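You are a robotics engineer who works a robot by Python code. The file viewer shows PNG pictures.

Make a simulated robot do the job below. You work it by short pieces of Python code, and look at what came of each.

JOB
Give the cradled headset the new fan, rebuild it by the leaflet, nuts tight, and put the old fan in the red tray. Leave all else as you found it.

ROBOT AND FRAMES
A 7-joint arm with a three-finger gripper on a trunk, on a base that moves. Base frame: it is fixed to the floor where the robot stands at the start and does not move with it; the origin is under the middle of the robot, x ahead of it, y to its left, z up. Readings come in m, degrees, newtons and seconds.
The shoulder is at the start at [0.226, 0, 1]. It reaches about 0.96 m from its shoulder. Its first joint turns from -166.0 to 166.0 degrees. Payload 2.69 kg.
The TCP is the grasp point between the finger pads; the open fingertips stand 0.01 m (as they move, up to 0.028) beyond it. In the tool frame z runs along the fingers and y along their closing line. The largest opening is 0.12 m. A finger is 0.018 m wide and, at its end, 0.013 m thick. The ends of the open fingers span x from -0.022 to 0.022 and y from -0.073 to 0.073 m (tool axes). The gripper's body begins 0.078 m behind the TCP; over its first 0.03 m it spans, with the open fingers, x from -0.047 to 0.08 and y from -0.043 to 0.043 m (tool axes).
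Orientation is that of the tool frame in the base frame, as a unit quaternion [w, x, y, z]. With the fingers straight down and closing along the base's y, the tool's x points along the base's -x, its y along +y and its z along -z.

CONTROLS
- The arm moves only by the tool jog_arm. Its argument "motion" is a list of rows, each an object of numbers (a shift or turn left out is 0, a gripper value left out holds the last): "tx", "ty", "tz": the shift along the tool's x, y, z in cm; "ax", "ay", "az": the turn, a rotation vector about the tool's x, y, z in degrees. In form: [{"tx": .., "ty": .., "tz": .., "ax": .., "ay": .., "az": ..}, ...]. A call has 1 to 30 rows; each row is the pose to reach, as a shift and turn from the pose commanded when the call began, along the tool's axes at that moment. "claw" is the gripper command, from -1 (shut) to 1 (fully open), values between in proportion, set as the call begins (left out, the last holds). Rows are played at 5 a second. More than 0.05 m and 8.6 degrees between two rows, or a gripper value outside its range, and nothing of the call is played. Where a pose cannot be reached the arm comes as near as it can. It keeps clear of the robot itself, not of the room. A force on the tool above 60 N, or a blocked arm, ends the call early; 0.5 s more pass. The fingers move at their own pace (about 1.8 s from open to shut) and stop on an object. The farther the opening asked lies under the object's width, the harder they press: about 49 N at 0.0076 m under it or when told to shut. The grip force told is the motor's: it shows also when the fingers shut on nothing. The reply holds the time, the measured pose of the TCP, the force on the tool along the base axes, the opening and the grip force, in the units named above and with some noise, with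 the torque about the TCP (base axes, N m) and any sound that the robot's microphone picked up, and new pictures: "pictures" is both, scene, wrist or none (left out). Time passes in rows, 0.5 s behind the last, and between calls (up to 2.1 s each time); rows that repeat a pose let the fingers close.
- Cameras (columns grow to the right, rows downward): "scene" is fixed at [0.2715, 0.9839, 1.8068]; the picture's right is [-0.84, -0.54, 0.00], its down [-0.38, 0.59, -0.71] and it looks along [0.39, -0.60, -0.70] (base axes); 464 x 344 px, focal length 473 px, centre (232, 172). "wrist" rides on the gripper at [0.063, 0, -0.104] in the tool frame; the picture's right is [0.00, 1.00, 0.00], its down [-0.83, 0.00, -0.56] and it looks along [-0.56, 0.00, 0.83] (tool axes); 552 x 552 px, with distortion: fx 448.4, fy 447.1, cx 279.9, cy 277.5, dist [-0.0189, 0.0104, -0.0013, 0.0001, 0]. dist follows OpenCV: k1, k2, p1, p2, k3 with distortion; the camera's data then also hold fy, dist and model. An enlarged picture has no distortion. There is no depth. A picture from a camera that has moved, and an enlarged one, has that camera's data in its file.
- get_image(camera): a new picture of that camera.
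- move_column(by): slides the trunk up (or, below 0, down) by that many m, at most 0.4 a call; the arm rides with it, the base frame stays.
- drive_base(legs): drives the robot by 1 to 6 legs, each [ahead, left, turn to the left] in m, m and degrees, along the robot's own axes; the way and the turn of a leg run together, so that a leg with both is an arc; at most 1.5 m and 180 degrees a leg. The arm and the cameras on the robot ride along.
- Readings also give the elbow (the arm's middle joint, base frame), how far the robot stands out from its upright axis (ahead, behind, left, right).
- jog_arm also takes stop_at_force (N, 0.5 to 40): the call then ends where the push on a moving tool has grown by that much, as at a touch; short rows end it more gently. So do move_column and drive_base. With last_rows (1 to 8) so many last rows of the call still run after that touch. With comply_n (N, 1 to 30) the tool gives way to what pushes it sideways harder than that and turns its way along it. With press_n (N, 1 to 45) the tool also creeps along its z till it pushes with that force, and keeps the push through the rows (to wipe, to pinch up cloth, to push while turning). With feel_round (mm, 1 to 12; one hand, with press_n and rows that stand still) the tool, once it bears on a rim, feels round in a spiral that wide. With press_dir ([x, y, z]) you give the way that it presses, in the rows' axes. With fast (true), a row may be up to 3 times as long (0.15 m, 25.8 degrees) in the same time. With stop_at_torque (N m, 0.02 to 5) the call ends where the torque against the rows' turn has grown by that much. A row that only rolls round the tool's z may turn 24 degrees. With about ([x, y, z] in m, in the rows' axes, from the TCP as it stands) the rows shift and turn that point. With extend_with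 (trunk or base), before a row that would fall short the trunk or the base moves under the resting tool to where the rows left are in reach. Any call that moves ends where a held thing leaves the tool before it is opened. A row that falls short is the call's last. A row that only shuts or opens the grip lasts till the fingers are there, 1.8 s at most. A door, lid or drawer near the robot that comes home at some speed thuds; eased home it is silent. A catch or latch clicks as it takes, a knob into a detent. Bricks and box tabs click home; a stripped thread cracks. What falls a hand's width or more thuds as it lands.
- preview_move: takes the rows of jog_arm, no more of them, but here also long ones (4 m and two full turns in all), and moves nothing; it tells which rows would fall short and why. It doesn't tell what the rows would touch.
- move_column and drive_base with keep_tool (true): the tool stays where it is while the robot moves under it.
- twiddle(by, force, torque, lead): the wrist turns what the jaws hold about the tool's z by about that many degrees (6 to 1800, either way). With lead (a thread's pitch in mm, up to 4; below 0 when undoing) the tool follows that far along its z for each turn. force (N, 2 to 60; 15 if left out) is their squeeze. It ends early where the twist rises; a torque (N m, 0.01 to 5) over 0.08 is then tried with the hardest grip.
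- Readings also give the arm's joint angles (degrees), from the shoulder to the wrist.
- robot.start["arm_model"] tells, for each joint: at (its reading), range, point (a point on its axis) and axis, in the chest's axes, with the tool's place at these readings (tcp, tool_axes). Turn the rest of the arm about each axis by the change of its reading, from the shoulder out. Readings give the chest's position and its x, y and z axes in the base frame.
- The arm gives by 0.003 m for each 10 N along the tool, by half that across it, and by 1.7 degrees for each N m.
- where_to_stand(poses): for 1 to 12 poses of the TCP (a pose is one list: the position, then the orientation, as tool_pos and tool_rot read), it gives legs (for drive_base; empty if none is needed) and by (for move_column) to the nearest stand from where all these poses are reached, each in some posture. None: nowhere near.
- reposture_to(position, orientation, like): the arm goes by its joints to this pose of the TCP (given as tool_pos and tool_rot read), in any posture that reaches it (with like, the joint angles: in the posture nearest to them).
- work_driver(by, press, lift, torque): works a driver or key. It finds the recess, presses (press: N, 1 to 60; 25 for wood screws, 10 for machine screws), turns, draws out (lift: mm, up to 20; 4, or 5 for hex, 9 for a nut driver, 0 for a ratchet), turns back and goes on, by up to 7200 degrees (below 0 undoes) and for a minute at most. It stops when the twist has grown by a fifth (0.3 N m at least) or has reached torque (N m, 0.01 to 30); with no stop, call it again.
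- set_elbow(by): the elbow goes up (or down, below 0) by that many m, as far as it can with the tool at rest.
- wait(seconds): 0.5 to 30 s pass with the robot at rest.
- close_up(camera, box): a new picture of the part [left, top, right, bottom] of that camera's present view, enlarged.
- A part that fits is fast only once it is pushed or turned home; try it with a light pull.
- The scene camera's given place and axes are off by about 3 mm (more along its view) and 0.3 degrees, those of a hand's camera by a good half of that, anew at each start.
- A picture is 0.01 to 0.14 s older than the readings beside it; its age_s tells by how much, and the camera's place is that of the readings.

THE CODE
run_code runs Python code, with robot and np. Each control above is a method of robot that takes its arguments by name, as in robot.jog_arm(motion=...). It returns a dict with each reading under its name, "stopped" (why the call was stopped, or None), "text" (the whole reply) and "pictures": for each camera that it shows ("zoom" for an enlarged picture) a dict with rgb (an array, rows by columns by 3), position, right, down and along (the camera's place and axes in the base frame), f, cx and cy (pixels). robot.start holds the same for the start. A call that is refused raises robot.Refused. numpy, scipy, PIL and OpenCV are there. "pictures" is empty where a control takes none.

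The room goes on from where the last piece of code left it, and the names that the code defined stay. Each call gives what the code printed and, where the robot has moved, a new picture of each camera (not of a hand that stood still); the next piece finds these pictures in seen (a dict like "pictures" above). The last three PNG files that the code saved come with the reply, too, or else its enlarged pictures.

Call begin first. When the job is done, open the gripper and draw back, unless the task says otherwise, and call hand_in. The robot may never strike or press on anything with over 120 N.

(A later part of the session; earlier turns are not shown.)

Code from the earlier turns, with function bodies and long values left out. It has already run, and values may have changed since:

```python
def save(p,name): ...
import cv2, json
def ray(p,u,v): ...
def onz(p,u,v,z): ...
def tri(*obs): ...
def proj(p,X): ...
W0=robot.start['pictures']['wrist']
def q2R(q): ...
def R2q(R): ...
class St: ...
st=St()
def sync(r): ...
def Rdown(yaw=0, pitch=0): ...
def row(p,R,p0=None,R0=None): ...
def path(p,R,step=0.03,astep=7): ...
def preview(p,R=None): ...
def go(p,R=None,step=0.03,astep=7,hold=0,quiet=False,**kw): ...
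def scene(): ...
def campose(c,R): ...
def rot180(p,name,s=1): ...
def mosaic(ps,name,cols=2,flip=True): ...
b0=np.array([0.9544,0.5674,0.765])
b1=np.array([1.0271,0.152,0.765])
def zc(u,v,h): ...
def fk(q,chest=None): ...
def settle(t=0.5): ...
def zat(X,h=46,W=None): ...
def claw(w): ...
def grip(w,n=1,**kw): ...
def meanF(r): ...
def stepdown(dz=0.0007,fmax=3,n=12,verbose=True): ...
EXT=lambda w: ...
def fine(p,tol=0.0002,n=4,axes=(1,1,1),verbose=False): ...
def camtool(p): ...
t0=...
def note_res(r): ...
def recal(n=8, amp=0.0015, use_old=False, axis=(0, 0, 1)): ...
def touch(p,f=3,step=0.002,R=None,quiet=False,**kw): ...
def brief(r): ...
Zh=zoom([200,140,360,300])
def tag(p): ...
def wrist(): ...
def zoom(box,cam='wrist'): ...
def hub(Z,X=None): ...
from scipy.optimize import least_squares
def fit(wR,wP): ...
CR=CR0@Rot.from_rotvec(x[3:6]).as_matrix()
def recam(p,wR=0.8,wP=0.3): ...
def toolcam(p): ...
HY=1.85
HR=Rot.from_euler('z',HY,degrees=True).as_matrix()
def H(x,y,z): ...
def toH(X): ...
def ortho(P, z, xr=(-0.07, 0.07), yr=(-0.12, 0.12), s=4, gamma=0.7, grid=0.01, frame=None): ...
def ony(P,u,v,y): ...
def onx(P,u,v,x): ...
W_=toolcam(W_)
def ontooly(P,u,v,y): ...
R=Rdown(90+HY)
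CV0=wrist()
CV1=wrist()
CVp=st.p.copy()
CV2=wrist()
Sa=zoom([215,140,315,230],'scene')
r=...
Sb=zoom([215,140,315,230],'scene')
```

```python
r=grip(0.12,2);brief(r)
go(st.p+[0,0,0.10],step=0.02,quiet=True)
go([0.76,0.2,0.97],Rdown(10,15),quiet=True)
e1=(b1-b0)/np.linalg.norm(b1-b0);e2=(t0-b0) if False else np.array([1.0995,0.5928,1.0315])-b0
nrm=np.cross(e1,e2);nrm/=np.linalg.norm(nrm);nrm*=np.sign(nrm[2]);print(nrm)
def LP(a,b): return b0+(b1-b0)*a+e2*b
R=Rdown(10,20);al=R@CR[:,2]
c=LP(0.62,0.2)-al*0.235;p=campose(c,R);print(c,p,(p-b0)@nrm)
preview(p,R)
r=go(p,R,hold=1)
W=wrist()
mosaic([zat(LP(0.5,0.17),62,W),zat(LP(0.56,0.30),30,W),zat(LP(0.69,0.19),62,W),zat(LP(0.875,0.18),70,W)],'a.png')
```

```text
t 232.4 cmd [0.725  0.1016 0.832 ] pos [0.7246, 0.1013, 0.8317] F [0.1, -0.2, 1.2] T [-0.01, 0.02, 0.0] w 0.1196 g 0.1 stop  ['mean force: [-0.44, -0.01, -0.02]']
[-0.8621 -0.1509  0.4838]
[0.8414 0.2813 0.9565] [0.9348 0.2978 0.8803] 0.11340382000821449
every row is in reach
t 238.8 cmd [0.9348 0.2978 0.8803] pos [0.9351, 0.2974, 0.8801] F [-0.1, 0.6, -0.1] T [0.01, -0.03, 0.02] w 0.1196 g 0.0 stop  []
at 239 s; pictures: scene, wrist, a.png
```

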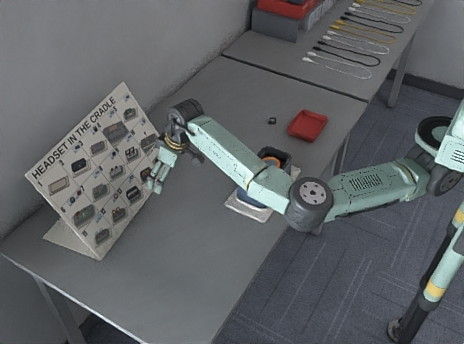

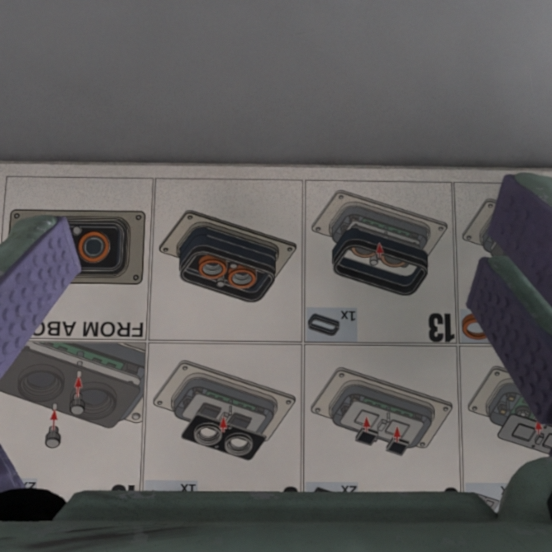

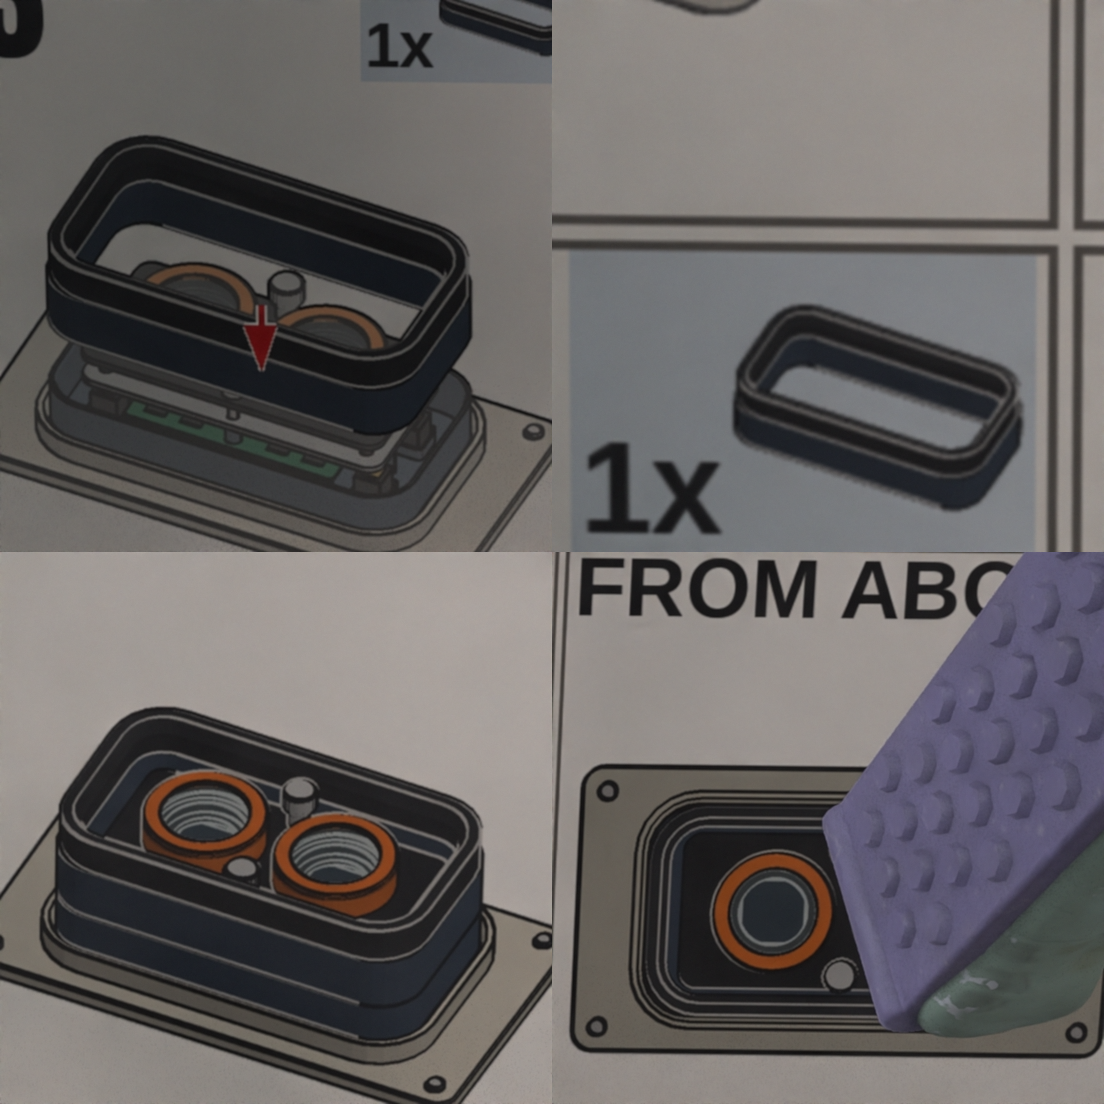

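```python
go([0.80,0.22,0.97],Rdown(10,10),quiet=True)
R=Rdown(90+HY)
go(H(-0.0008,0,0.93),R,quiet=True)
go(H(-0.0008,0,0.885),R,hold=1,quiet=True)
recal(10)
go(H(-0.0008,0,0.885),R,quiet=True)
r=touch(H(-0.0008,0,0.830),4,0.004)
r=grip(0.106,2);r=grip(0.092,4);brief(r)
CV3=wrist();CVp=st.p.copy()
ex=HR[:,0];ey=HR[:,1]
for i in range(12):
    r=go(st.p+ex*0.0008,hold=3,quiet=True);F=meanF(r);print((toH(st.p)*1000).round(1),r['tool_pos'],F,r['wrist_torque'],r['width'])
    if F[0]<-9: break
```

```text
recal mm [ 0.11  0.12 -0.15] deg [-0.16 -0.    0.09] sd [0.52 0.36 0.33]
t 252.8 cmd [0.725  0.1016 0.83  ] pos [0.7248, 0.1015, 0.8301] F [-0.1, -0.1, 0.8] T [-0.01, 0.0, 0.0] w 0.1196 g 0.1 stop  []
t 255.4 cmd [0.725  0.1016 0.83  ] pos [0.7246, 0.1014, 0.8304] F [0.9, -0.7, 0.3] T [-0.03, 0.02, -0.03] w 0.1 g 46.5 stop  ['mean force: [-0.1, -0.05, 0.31]']
[  0.   0. 830.] [0.7246, 0.1014, 0.8304] [ 0.09 -0.02  0.22] [0.0, 0.03, -0.03] 0.1
[  0.8   0.  830. ] [0.7247, 0.1014, 0.8304] [-3.52  0.19  0.38] [0.01, 0.0, 0.0] 0.1
[  1.6   0.  830. ] [0.7249, 0.1014, 0.8306] [-6.2  -0.51  0.86] [0.0, 0.09, 0.04] 0.1
[  2.4   0.  830. ] [0.7249, 0.1014, 0.8306] [-6.12 -0.54  0.56] [-0.01, 0.13, 0.0] 0.1
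[  3.2   0.  830. ] [0.7258, 0.1014, 0.8309] [-9.53 -0.01  1.61] [0.05, 0.24, -0.01] 0.1
at 260 s; pictures: scene, wrist
```

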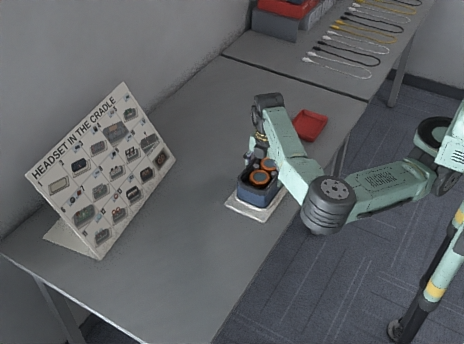

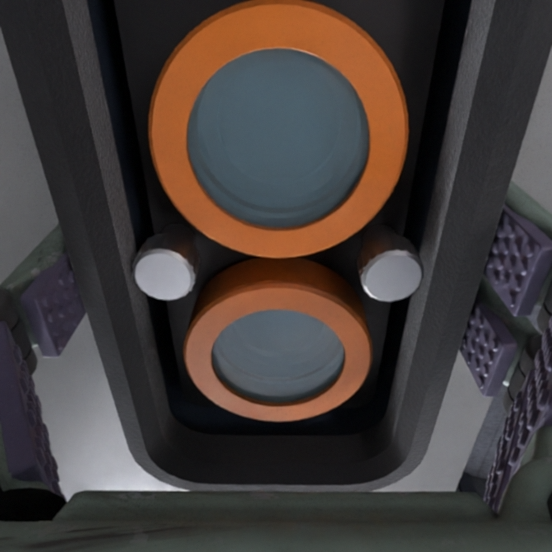

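```python
def ringc(W):
    im=W['rgb'].astype(int);m=((im[...,0]-im[...,2])>50).astype(np.uint8);m[300:]=0
    ys,xs=np.nonzero(m);return xs.min(),xs.max()
for i in range(8):
    r=go(st.p+[0,0,0.001],hold=3,quiet=True);F=meanF(r);print((toH(st.p)*1000).round(1),r['tool_pos'],F,r['wrist_torque'],r['width'],ringc(wrist()),[l for l in r['text'].split('\n') if 'sound' in l or 'hear' in l])
Sa=zoom([215,140,315,230],'scene');save(Sa,'a.png')
```

```text
[  3.2   0.  831. ] [0.726, 0.1014, 0.8311] [-9.46  0.41 -1.5 ] [0.0, 0.35, 0.0] 0.1 (np.int64(149), np.int64(408)) []
[  3.2   0.  832. ] [0.726, 0.1014, 0.8311] [-9.71  0.23 -1.47] [0.01, 0.31, -0.02] 0.1 (np.int64(149), np.int64(408)) []
[  3.2   0.  833. ] [0.7261, 0.1014, 0.8312] [-7.35 -1.99 -3.88] [0.03, 0.38, 0.0] 0.1 (np.int64(149), np.int64(408)) []
[  3.2   0.  834. ] [0.7262, 0.1014, 0.8313] [-7.42 -2.09 -5.97] [0.02, 0.44, 0.04] 0.1 (np.int64(149), np.int64(408)) []
[  3.2   0.  835. ] [0.7269, 0.102, 0.8342] [-4.15 -1.46  0.29] [0.02, 0.0, 0.07] 0.1 (np.int64(163), np.int64(413)) ['heard: pop']
[  3.2   0.  836. ] [0.729, 0.1021, 0.8349] [-2.96  0.24 -0.6 ] [-0.07, 0.01, -0.02] 0.1 (np.int64(163), np.int64(412)) []
[  3.2   0.  837. ] [0.7284, 0.1009, 0.8364] [-2.43  0.4  -1.78] [0.05, 0.0, 0.01] 0.1 (np.int64(163), np.int64(411)) []
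[  3.2   0.  838. ] [0.7293, 0.1024, 0.8373] [-2.4  -0.71 -1.29] [-0.03, -0.03, 0.02] 0.1 (np.int64(165), np.int64(411)) []
at 267 s; pictures: scene, wrist, a.png
```

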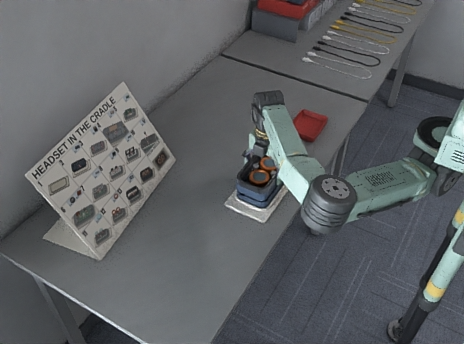

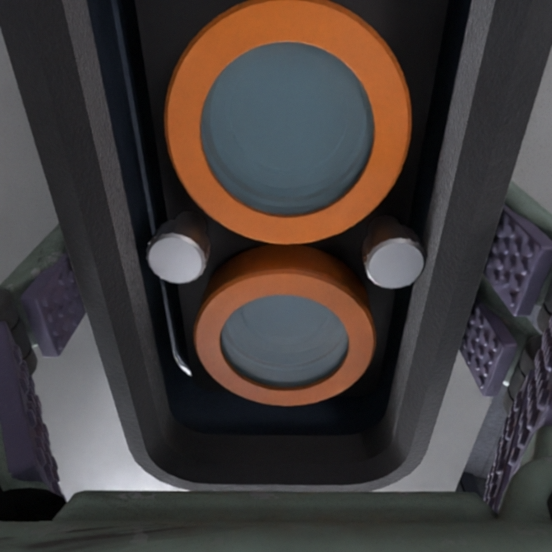

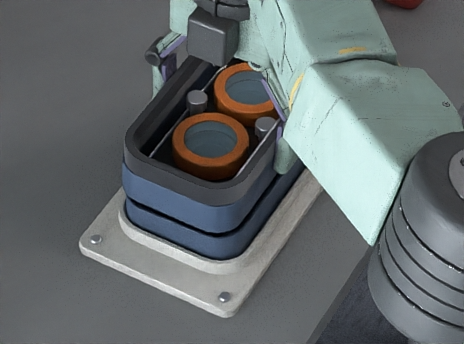

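```python
r=go(H(-0.0004,0,0.838),hold=3);
r=touch(H(-0.0004,0,0.86),3,0.002)
CV4=wrist()
if not r['stopped']:
    r=touch(H(-0.0004,0,0.90),3,0.004)
r=settle();brief(r)
Sa=zoom([215,130,315,220],'scene');save(Sa,'a.png')
```

```text
t 268.1 cmd [0.7254 0.1016 0.838 ] pos [0.7262, 0.1018, 0.8378] F [-0.3, 0.0, -0.8] T [0.02, -0.01, 0.0] w 0.1 g 46.4 stop  ['mean force: [0.42, -0.02, -0.68]']
t 270.9 cmd [0.7254 0.1016 0.86  ] pos [0.7247, 0.1021, 0.8603] F [-0.1, -0.1, -0.2] T [0.01, 0.0, -0.02] w 0.1 g 46.5 stop  []
t 273.6 cmd [0.7254 0.1016 0.9   ] pos [0.7266, 0.1026, 0.901] F [0.4, 0.7, -0.7] T [0.02, -0.01, 0.0] w 0.1 g 46.5 stop  []
t 274.1 cmd [0.7254 0.1016 0.9   ] pos [0.7267, 0.1026, 0.9009] F [-0.1, -0.5, -0.1] T [-0.02, -0.01, 0.03] w 0.1 g 46.5 stop  ['mean force: [0.32, 0.09, -0.97]']
at 274 s; pictures: scene, wrist, a.png
```

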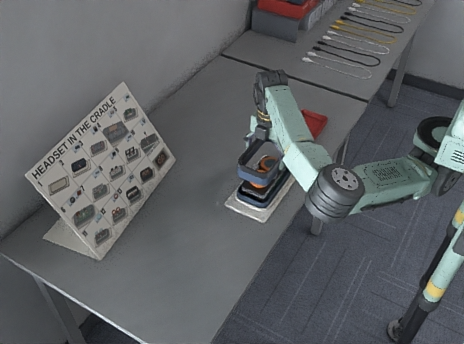

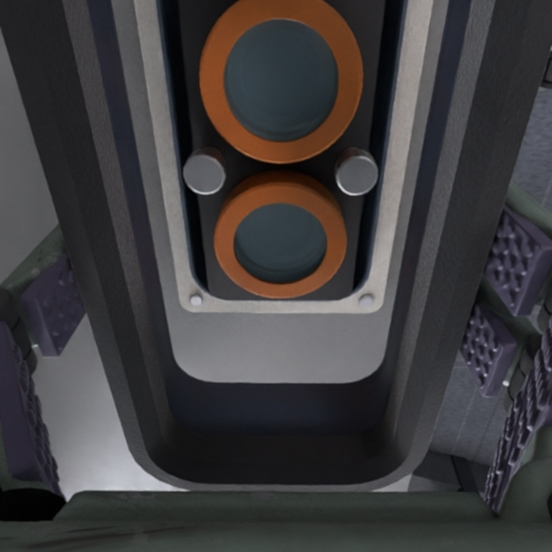

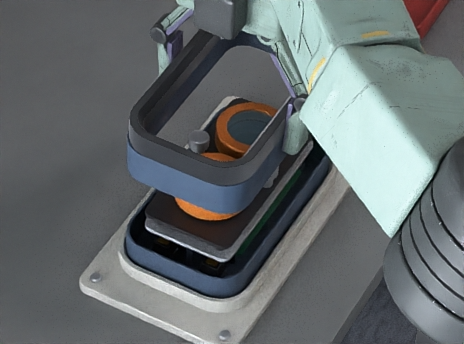

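```python
CV5=wrist()
go(H(-0.0004,0,0.915),quiet=True)
PK_cover=np.array([0.71,0.39,0.0])
go(PK_cover+[0,0,0.915],quiet=True)
go(PK_cover+[0,0,0.81],step=0.02)
r=touch(PK_cover+[0,0,0.785],3,0.001)
r=settle();brief(r)
PK_cover=st.p.copy();CV6=wrist()
```

```text
t 278.9 cmd [0.71 0.39 0.81] pos [0.7102, 0.3893, 0.8106] F [-0.6, 0.7, -1.7] T [-0.01, -0.01, 0.01] w 0.1 g 46.6 stop  []
t 283.0 cmd [0.71  0.39  0.796] pos [0.7111, 0.3899, 0.796] F [-0.4, 0.5, -1.0] T [-0.04, -0.03, 0.01] w 0.1 g 46.2 stop stopped in row 18: the force on the tool changed by as much as was ask []
t 283.5 cmd [0.71  0.39  0.796] pos [0.7111, 0.3899, 0.796] F [0.9, 0.3, 0.2] T [-0.05, 0.0, 0.04] w 0.1 g 46.9 stop  ['mean force: [0.01, -0.23, 0.06]']
at 284 s; pictures: scene, wrist
```

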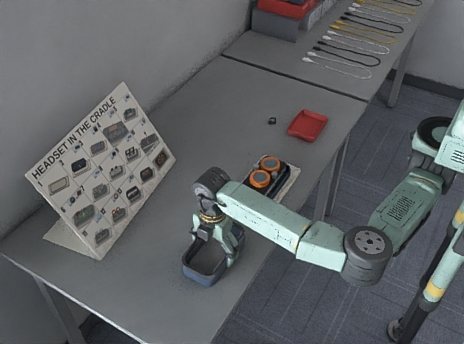

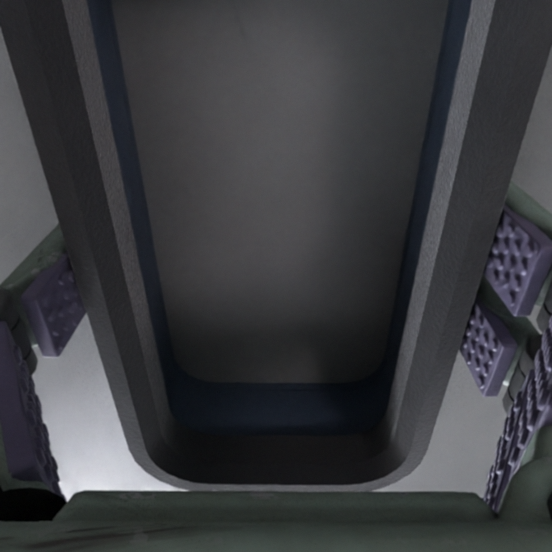

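```python
r=grip(0.12,2);brief(r);CV7=wrist()
go(st.p+[0,0,0.12],step=0.02,quiet=True)
go(H(0,-0.04,0.94),Rdown(90+HY),quiet=True)
recal(10)
OV={}
for yaw in (90,0):
    R=Rdown(yaw+HY);p=H(0,0,0.90)+R[:,0]*0.03
    r=go(p,R,hold=1,quiet=True);OV[yaw]=wrist()
go([0.722,-0.04,0.95],Rdown(90,10),quiet=True)
R=Rdown(90+HY,40);p=campose(H(0,-0.27,0.87),R);print(p);preview(p,R)
r=go(p,R,hold=1)
SZ2=zat(H(0,-0.06,0.81),110)
go([0.80,-0.04,0.95],Rdown(135,20),quiet=True)
R=Rdown(180+HY,35);p=campose(H(0.225,0,0.88),R);print(p);preview(p,R)
mosaic([OV[90],OV[0]],'a.png',2,False);mosaic([SZ2],'b.png',1)
```

```text
t 284.5 cmd [0.71  0.39  0.796] pos [0.7112, 0.3899, 0.796] F [-0.6, 0.0, -0.6] T [0.0, 0.0, -0.02] w 0.1198 g 0.0 stop  ['mean force: [0.08, -0.3, -0.09]']
recal mm [ 0.12 -0.81 -1.03] deg [ 0.08 -0.24  0.09] sd [0.69 0.74 0.52]
[ 0.7308 -0.0532  0.8308]
every row is in reach
t 302.4 cmd [ 0.7308 -0.0532  0.8308] pos [0.7305, -0.0534, 0.8304] F [-1.3, 0.1, 0.3] T [0.0, 0.0, -0.03] w 0.1198 g 0.1 stop  []
[0.8395 0.1053 0.8309]
every row is in reach
at 304 s; pictures: scene, wrist, a.png, b.png
```

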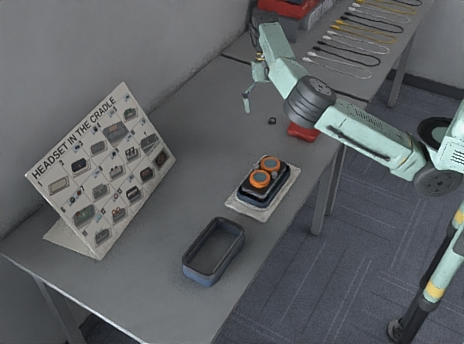

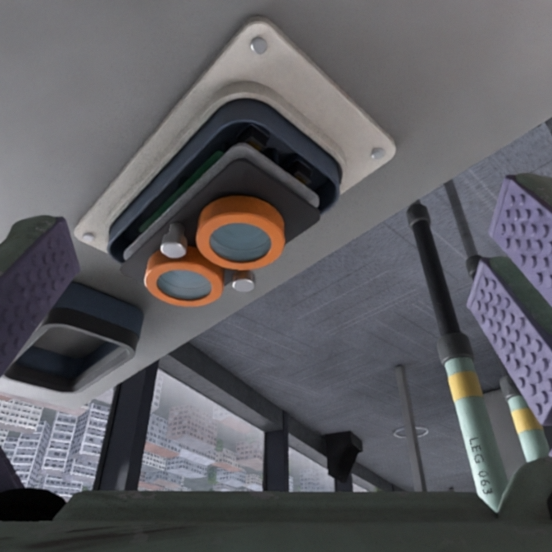

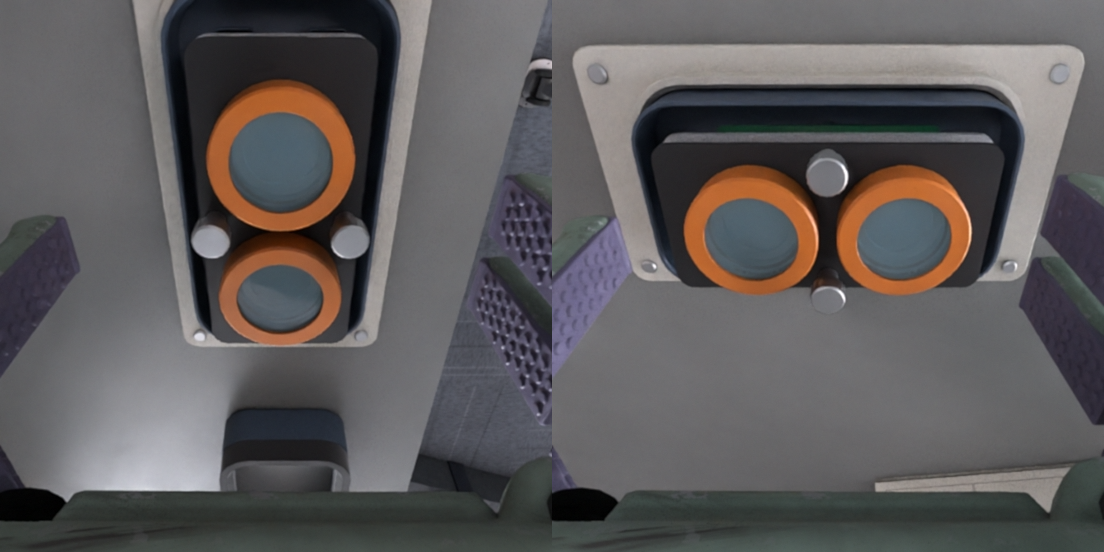

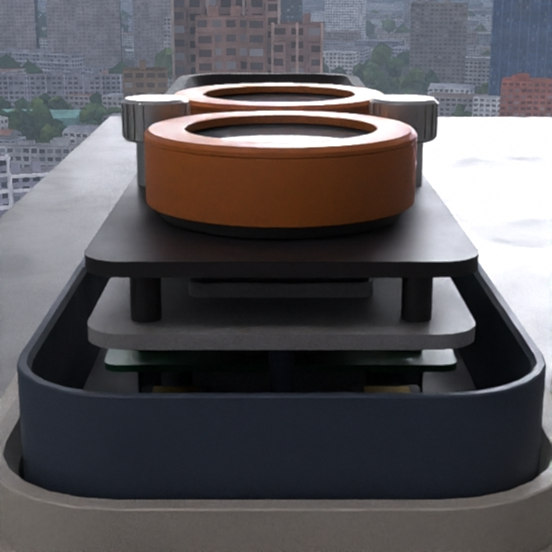

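```python
go([0.85,0.10,0.93],Rdown(180+HY,30),quiet=True)
r=go(p,R,hold=1)
SW3=wrist();SZ3=zat(H(0.03,0,0.815),100,SW3);SZ4=zat(H(0.03,0,0.822),46,SW3);SZ5=zat(H(0.03,0.055,0.815),70,SW3);SZ6=zat(H(0.03,-0.055,0.815),70,SW3)
def gam(p,g=0.65): return dict(rgb=(255*(p['rgb']/255.)**g).astype(np.uint8))
mosaic([gam(SZ3),gam(SZ4),gam(SZ5),gam(SZ6)],'a.png')
```

```text
t 307.4 cmd [0.8395 0.1053 0.8309] pos [0.8386, 0.1064, 0.831] F [-1.2, 0.0, -0.3] T [0.03, -0.01, 0.01] w 0.1198 g 0.2 stop  []
at 307 s; pictures: scene, wrist, a.png
```

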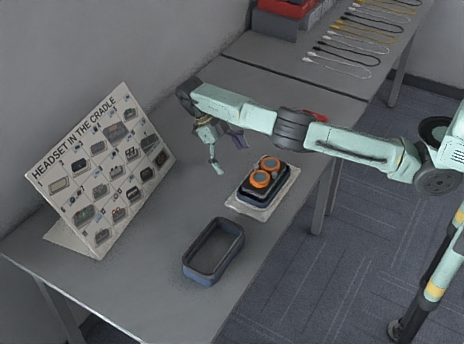

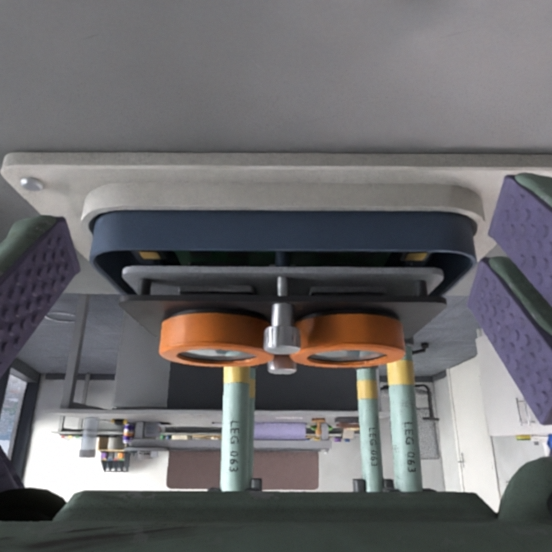

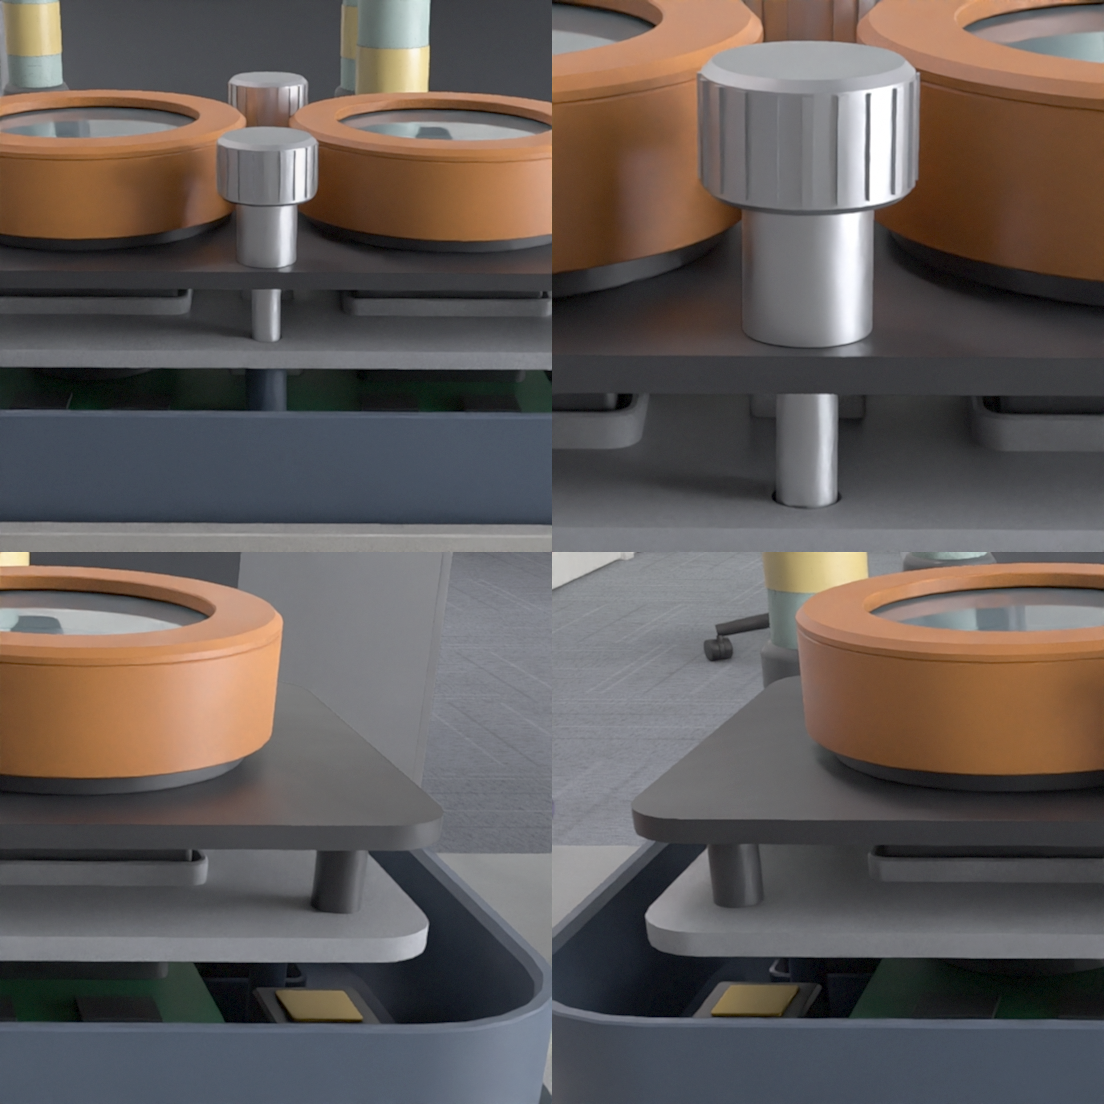

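```python
def fl(u,v): return 551-u,551-v
def P4(u,v,x): return (onx(SZ4,*fl(u-552,v),x)*1000).round(1)
print('nut top centre',P4(808,62,0.030),'head L,R',P4(698,90,0.030),P4(919,90,0.030))
print('head front top/bottom',P4(808,95,0.038),P4(808,207,0.038))
print('shank L,R',P4(742,270,0.030),P4(874,270,0.030),'shank bottom front',P4(808,347,0.035))
print('carrier edge',P4(808,358,0.038),P4(808,394,0.038),'stud',P4(777,450,0.03),P4(838,450,0.03),'hole',P4(772,499,0.03),P4(843,499,0.03),'frame edge',P4(808,529,0.038))
def P3(u,v,x): return (onx(SZ3,*fl(u,v),x)*1000).round(1)
print('frame',P3(300,351,0.038),P3(300,368,0.038),'shell rim',P3(300,411,0.05),'cradle',P3(300,524,0.051))
def P5(u,v,x): return (onx(SZ5,*fl(u,v-552),x)*1000).round(1)
print('ring front',P5(60,645,0.028),P5(60,660,0.0295),P5(60,778,0.0295),'barrel',P5(60,793,0.025))
print('foot',P5(313,900,0.028),P5(362,900,0.028))
mosaic([ortho(OV[0],0.816,gamma=0.55),ortho(OV[90],0.816,gamma=0.55)],'a.png',1,False)
```

```text
nut top centre [ 30.   -1.5 838.7] head L,R [ 30.   -9.8 836.6] [ 30.    6.8 836.7]
head front top/bottom [ 38.   -1.5 838. ] [ 38.   -1.5 829.7]
shank L,R [ 30.   -6.6 822.6] [ 30.    3.6 822.7] shank bottom front [ 35.   -1.5 818. ]
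carrier edge [ 38.   -1.5 818.1] [ 38.   -1.5 815.3] stud [ 30.   -3.9 808. ] [ 30.    0.9 808. ] hole [ 30.   -4.3 803.8] [ 30.    1.3 803.9] frame edge [ 38.   -1.4 804.4]
frame [ 38.    4.1 804.4] [ 38.    4.2 801.4] shell rim [ 50.    4.  798.9] cradle [ 51.    4.2 779.1]
ring front [ 28.   28.6 836.6] [ 29.5  28.5 835.2] [ 29.5  29.2 821.1] barrel [ 25.   30.  817.9]
foot [ 28.   61.1 805.3] [ 28.   67.1 805.3]
at 307 s; pictures: a.png
```

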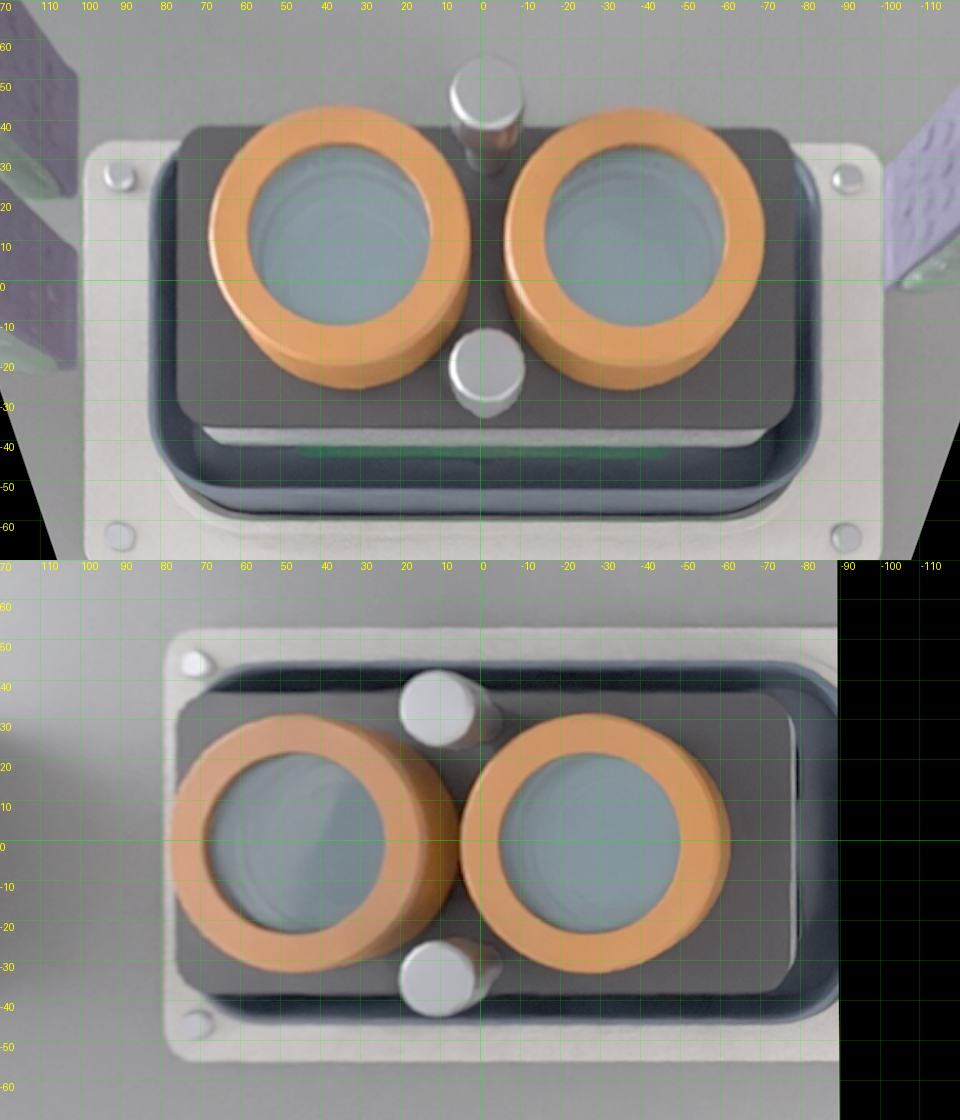

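```python
from scipy.ndimage import map_coordinates,gaussian_filter,gaussian_filter1d
def chan(P,mode):
    im=P['rgb'].astype(np.float32)
    if mode=='rb': return im[...,0]-im[...,2]
    if mode=='log': return 60*np.log(im.mean(2)+8)
    return im.mean(2)
def circfit(P,c,r,win=0.002,mode='gray',sign=0,angs=None,fixr=False,draw=None,sm=0.8):
    c=np.array(c,float);g=gaussian_filter(chan(P,mode),sm)
    angs=np.arange(0,360,4) if angs is None else np.array(angs)
    a=np.radians(angs);r0=r
    for it in range(3):
        w=win if it==0 else min(win,0.0008)
        rs=np.arange(r-w,r+w,0.00004)
        G=c+np.stack([np.cos(a)[:,None]*rs,np.sin(a)[:,None]*rs,0*a[:,None]*rs],-1)
        uv=proj(P,G);ok=((uv>2)&(uv<549)).all((1,2))
        v=map_coordinates(g,[uv[...,1],uv[...,0]],order=1)
        d=gaussian_filter1d(v,2,axis=1,order=1,mode='nearest');d=np.abs(d) if sign==0 else d*sign
        k=d.argmax(1);pts=G[np.arange(len(a)),k][ok]
        f=lambda x:(np.hypot(pts[:,0]-x[0],pts[:,1]-x[1])-(r0 if fixr else x[2]))*1000
        s=least_squares(f,[c[0],c[1],r],loss='cauchy',f_scale=0.1,x_scale=0.001)
        c[:2]=s.x[:2];r=r0 if fixr else s.x[2]
    res=f(s.x)
    if draw is not None:
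        for q,e in zip(proj(P,pts),res): cv2.circle(draw,(int(round(q[0])),int(round(q[1]))),1,(0,255,0) if abs(e)<0.2 else (255,0,0),-1)
    return c,r,float((np.abs(res)<0.2).mean())
def mm(v): return (np.array(v)*1000).round(2)
for yaw in (0,90):
    for s in (1,-1):
        c,r,q=circfit(OV[yaw],H(0,s*0.0335,0.8355),0.0205,0.003,'rb',1);print(yaw,s,mm(toH(c)),mm(r),q)
go([0.84,0.10,0.93],Rdown(160,10),quiet=True)
RY=90+HY
go(H(0,0.033,0.90),Rdown(RY),quiet=True)
grip(0.072);recal(10)
go(H(0,0.033,0.875),Rdown(RY),hold=1)
Z=zat(H(0,0.033,0.8355),110);D=Z['rgb'].copy()
c,r,q=circfit(Z,H(0,0.033,0.8355),0.0205,0.003,'rb',1,draw=D);print(mm(toH(c)),mm(r),q)
mosaic([dict(rgb=D)],'a.png',1,False)
```

```text
0 1 [  0.36  31.71 835.5 ] 20.41 0.9888888888888889
0 -1 [  0.13 -34.52 835.5 ] 20.28 0.8222222222222222
90 1 [ -0.67  31.66 835.5 ] 20.26 0.8222222222222222
90 -1 [ -0.6  -34.43 835.5 ] 20.4 0.9777777777777777
recal mm [-0.12  1.17  0.54] deg [-0.12  0.21 -0.23] sd [0.5  0.69 0.67]
t 318.5 cmd [0.7247 0.1346 0.875 ] pos [0.7259, 0.1339, 0.8746] F [0.6, 0.4, 0.0] T [0.0, 0.0, -0.01] w 0.0717 g 0.1 stop  []
[ -0.04  33.17 835.5 ] 20.3 0.8222222222222222
at 319 s; pictures: scene, wrist, a.png
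```

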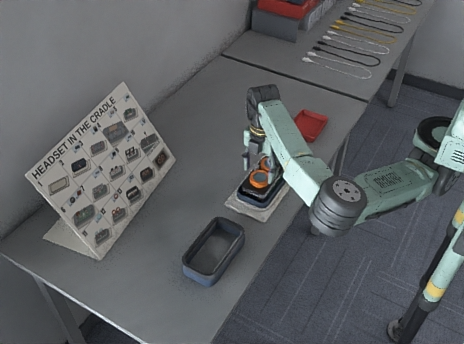

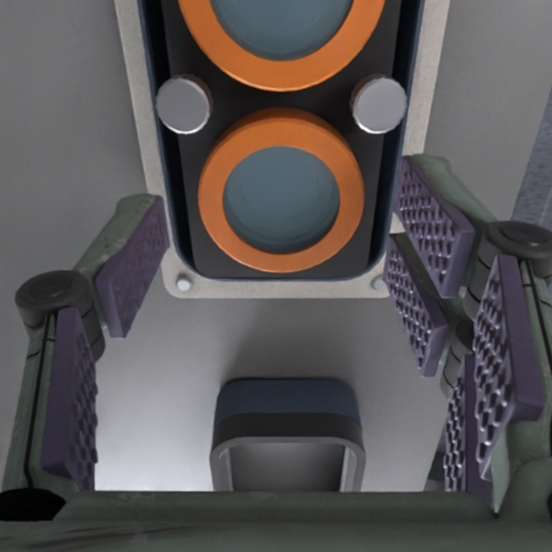

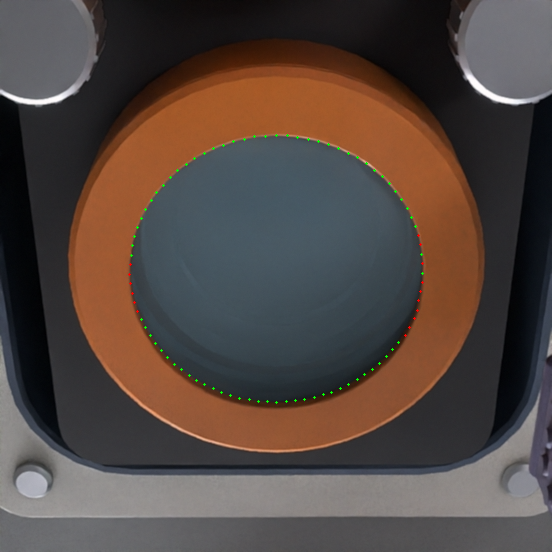

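```python
def heard(r): return [l for l in r['text'].split('\n') if l.startswith('heard')]
def ringfit(Z,c,draw=None):
    # near-side inner top edge of the ring
    d=Z['position']-c;a0=np.degrees(np.arctan2(d[1],d[0]))
    return circfit(Z,c,0.0205,0.0025,'rb',1,angs=a0+np.arange(-95,96,3),draw=draw)
r=touch(H(0,0.033,0.8495),3,0.002)
Z=zat(H(0,0.033,0.8355),130);D=Z['rgb'].copy()
c,rr,q=ringfit(Z,H(0,0.033,0.8355),D);print(mm(toH(c)),mm(rr),q,'rel',mm(HR.T@(c-Z['pt'])))
RG0=wrist()
r=grip(0.062,2);r=grip(0.0535,4);brief(r)
RG1=wrist();RGp=st.p.copy()
mosaic([dict(rgb=D),RG1],'a.png',2,False)
```

```text
t 321.6 cmd [0.7247 0.1346 0.8495] pos [0.7243, 0.1352, 0.8491] F [-0.2, -0.4, 0.3] T [-0.02, 0.0, -0.01] w 0.0717 g 0.1 stop  []
[  0.29  32.93 835.5 ] 20.62 1.0 rel [  0.05  -0.28 -14.33]
t 323.8 cmd [0.7247 0.1346 0.8495] pos [0.7244, 0.1353, 0.8491] F [-0.3, 0.0, 0.5] T [-0.04, -0.03, -0.02] w 0.0578 g 18.6 stop  ['mean force: [-0.08, 0.0, 0.02]']
at 324 s; pictures: scene, wrist, a.png
```

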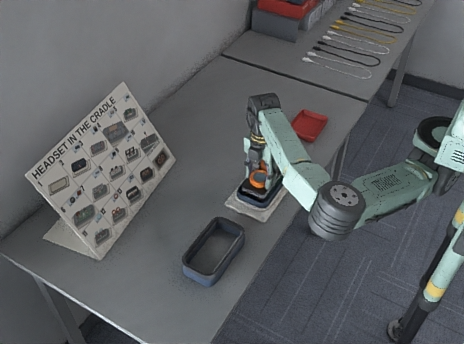

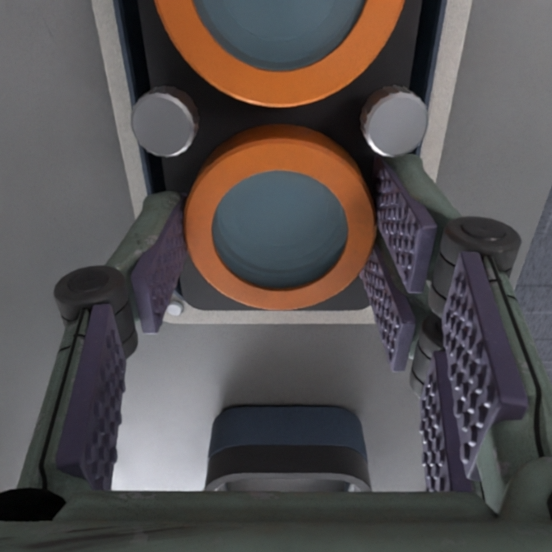

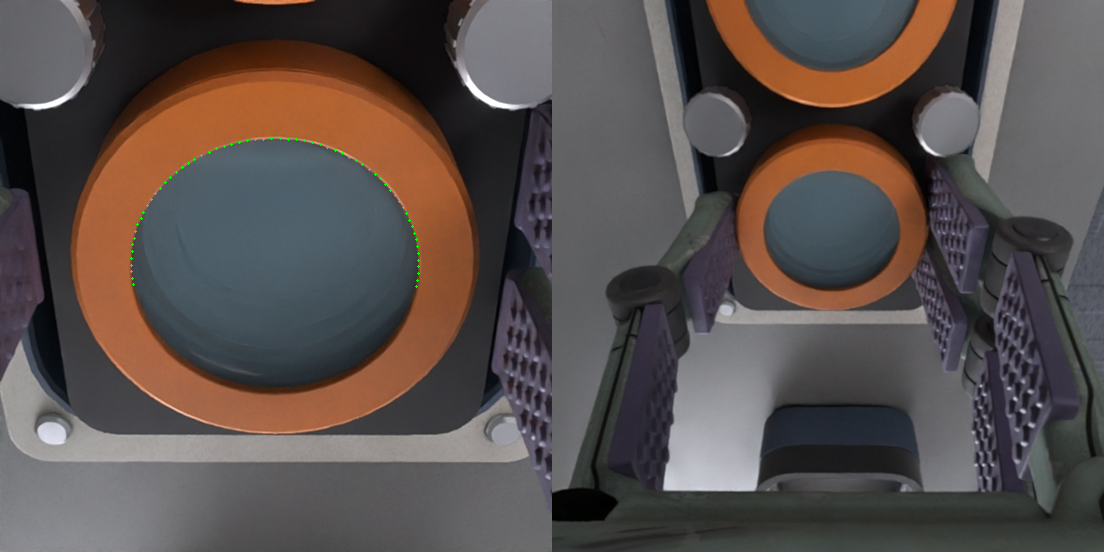

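```python
def nutpix(W):
    return mm(onz(toolcam(W),*circpx(W),0.0)) 
for i in range(5):
    r=go(st.p+[0,0,0.0008],hold=3,quiet=True);F=meanF(r)
    W=wrist();c,rr,q=circfit(W,H(0,-0.033,0.8355),0.0205,0.003,'rb',1,angs=np.arange(50,130,3),fixr=True)
    print(mm(toH(st.p)),r['tool_pos'],F,r['wrist_torque'],r['width'],heard(r))
RG2=wrist()
mosaic([RG1,RG2],'a.png',2,False)
```

```text
[ -0.   33.  850.3] [0.7245, 0.1352, 0.8492] [-1.68  1.87 -0.21] [0.06, 0.0, -0.01] 0.0578 []
[ -0.   33.  851.1] [0.7245, 0.1351, 0.8493] [-1.71  2.09 -0.14] [0.01, 0.02, -0.02] 0.0578 []
[ -0.   33.  851.9] [0.7246, 0.135, 0.8513] [ 0.06  0.11 -0.31] [0.0, -0.03, 0.01] 0.0578 ['heard: pop']
[ -0.   33.  852.7] [0.7235, 0.1353, 0.8528] [-0.06  0.25 -0.6 ] [0.02, 0.01, 0.03] 0.0578 []
[ -0.   33.  853.5] [0.7246, 0.1356, 0.8533] [-0.19 -0.25  0.  ] [0.01, -0.02, 0.0] 0.0578 []
at 328 s; pictures: scene, wrist, a.png
```

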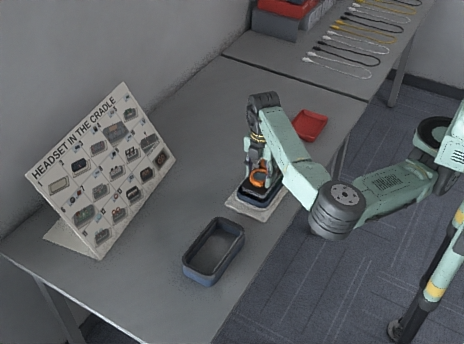

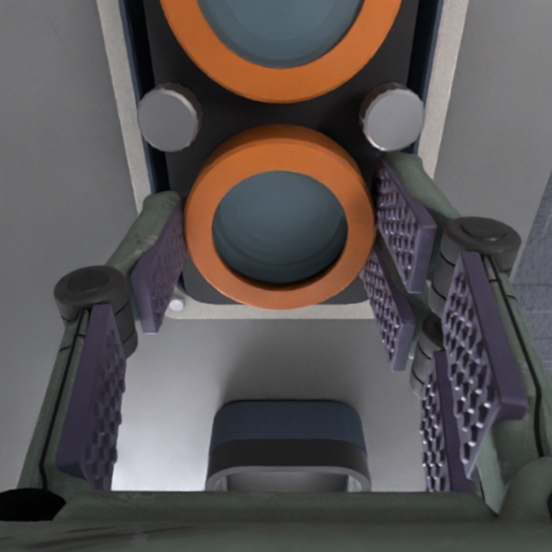

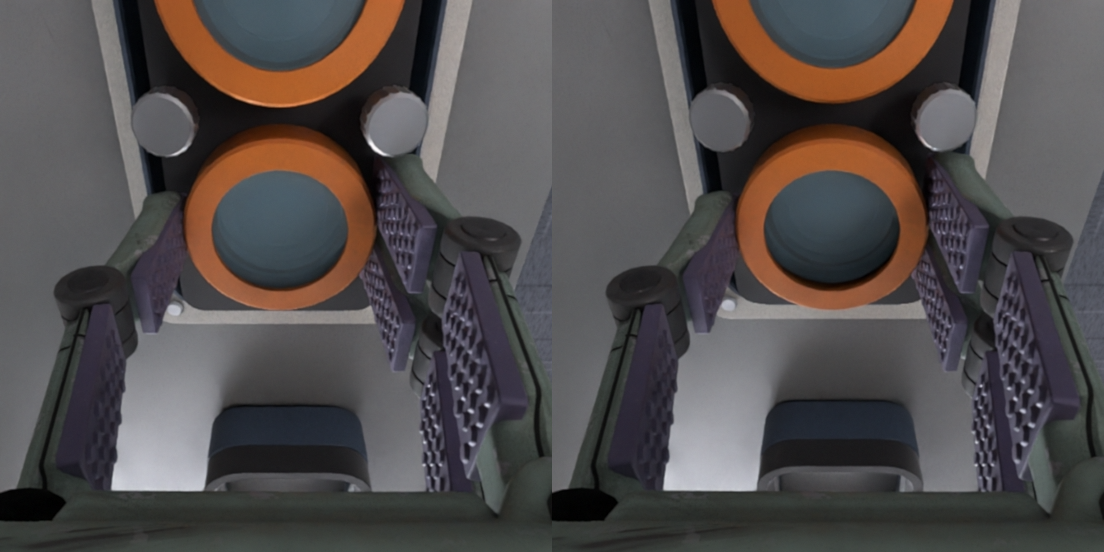

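```python
REC={}
r=touch(H(0,0.033,0.875),3,0.002)
RG3=wrist();REC['ringL_up']=RG3
go(H(0,0.033,0.90),quiet=True)
RG4=wrist()
mosaic([RG3,RG4],'a.png',2,False)
```

```text
t 330.9 cmd [0.7247 0.1346 0.875 ] pos [0.7247, 0.1342, 0.8747] F [-0.1, 0.9, 0.0] T [0.04, -0.03, 0.0] w 0.0578 g 18.6 stop  []
at 332 s; pictures: scene, wrist, a.png
```

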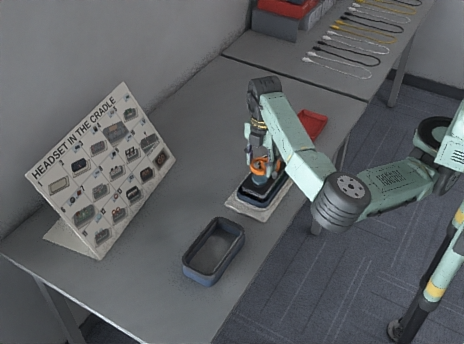

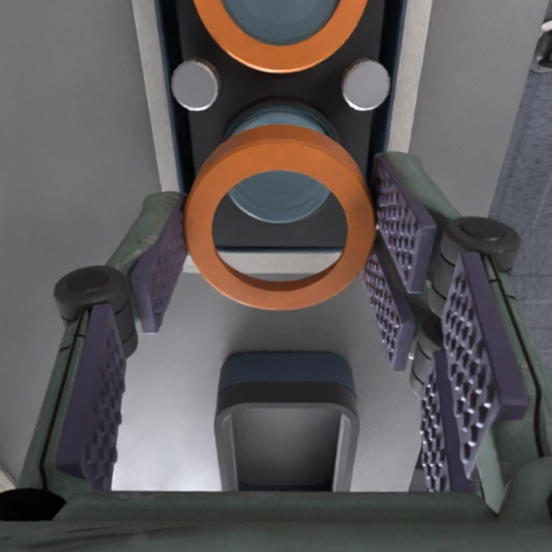

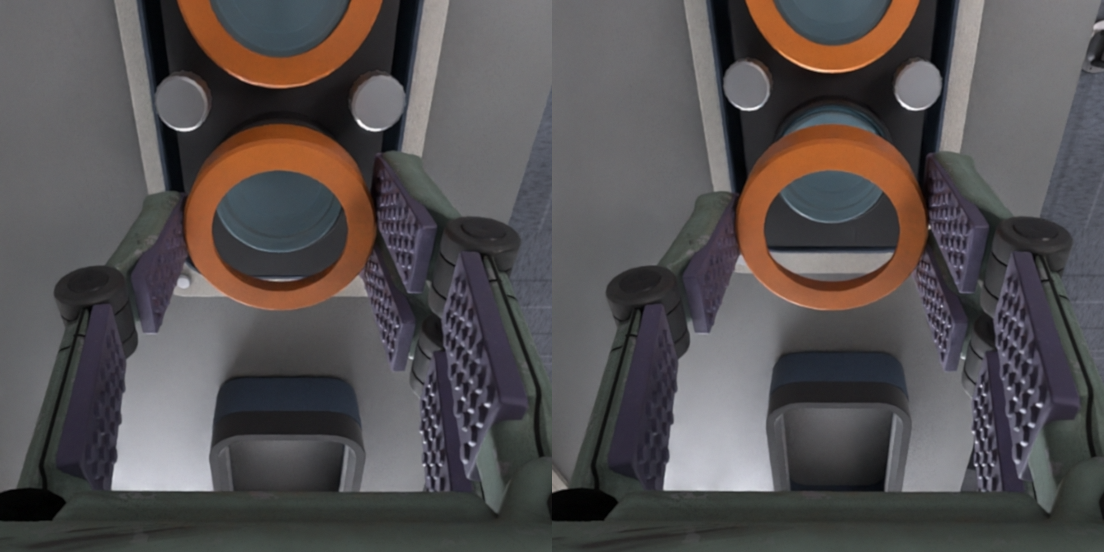

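```python
PK={'cover':(PK_cover.copy(),90+HY)}
def park(name,xy,zt,wopen,ztravel=0.90,f=2.5,up=0.10):
    go([xy[0],xy[1],ztravel],quiet=True)
    go([xy[0],xy[1],zt+0.007],step=0.02,quiet=True)
    r=touch([xy[0],xy[1],zt-0.004],f,0.0007)
    if not r['stopped']: print('no touch!');return False
    r=settle();print('rest',meanF(r),r['tool_pos'])
    PK[name]=(st.p.copy(),st.R.copy());REC[name+'_held']=wrist()
    r=grip(wopen,2);REC[name+'_open']=wrist()
    go(st.p+[0,0,0.02],step=0.007,quiet=True)
    go(st.p+[0,0,up-0.02],quiet=True);REC[name+'_above']=wrist()
    return True
park('ringL',(0.845,0.36),0.7895,0.072)
go(H(0,-0.033,0.90),Rdown(RY),quiet=True)
go(H(0,-0.033,0.865),hold=2,quiet=True)
Z=zat(H(0,-0.033,0.8355),120);D=Z['rgb'].copy()
c,rr,q=ringfit(Z,H(0,-0.033,0.8355),D);rel=c-Z['pt'];print(mm(toH(c)),mm(rr),q,'rel',mm(HR.T@rel))
mosaic([REC['ringL_open'],REC['ringL_above'],dict(rgb=D)],'a.png',3,False)
```

```text
t 339.1 cmd [0.845  0.36   0.7891] pos [0.8458, 0.3595, 0.7891] F [0.0, 0.6, 0.3] T [-0.04, 0.01, 0.01] w 0.0578 g 18.1 stop stopped in row 16: the force on the tool changed by as much as was ask []
rest [ 0.22 -0.04  0.48] [0.8458, 0.3595, 0.7891]
[ -0.61 -33.11 835.5 ] 20.68 1.0 rel [ -0.54   0.15 -29.17]
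at 346 s; pictures: scene, wrist, a.png
```

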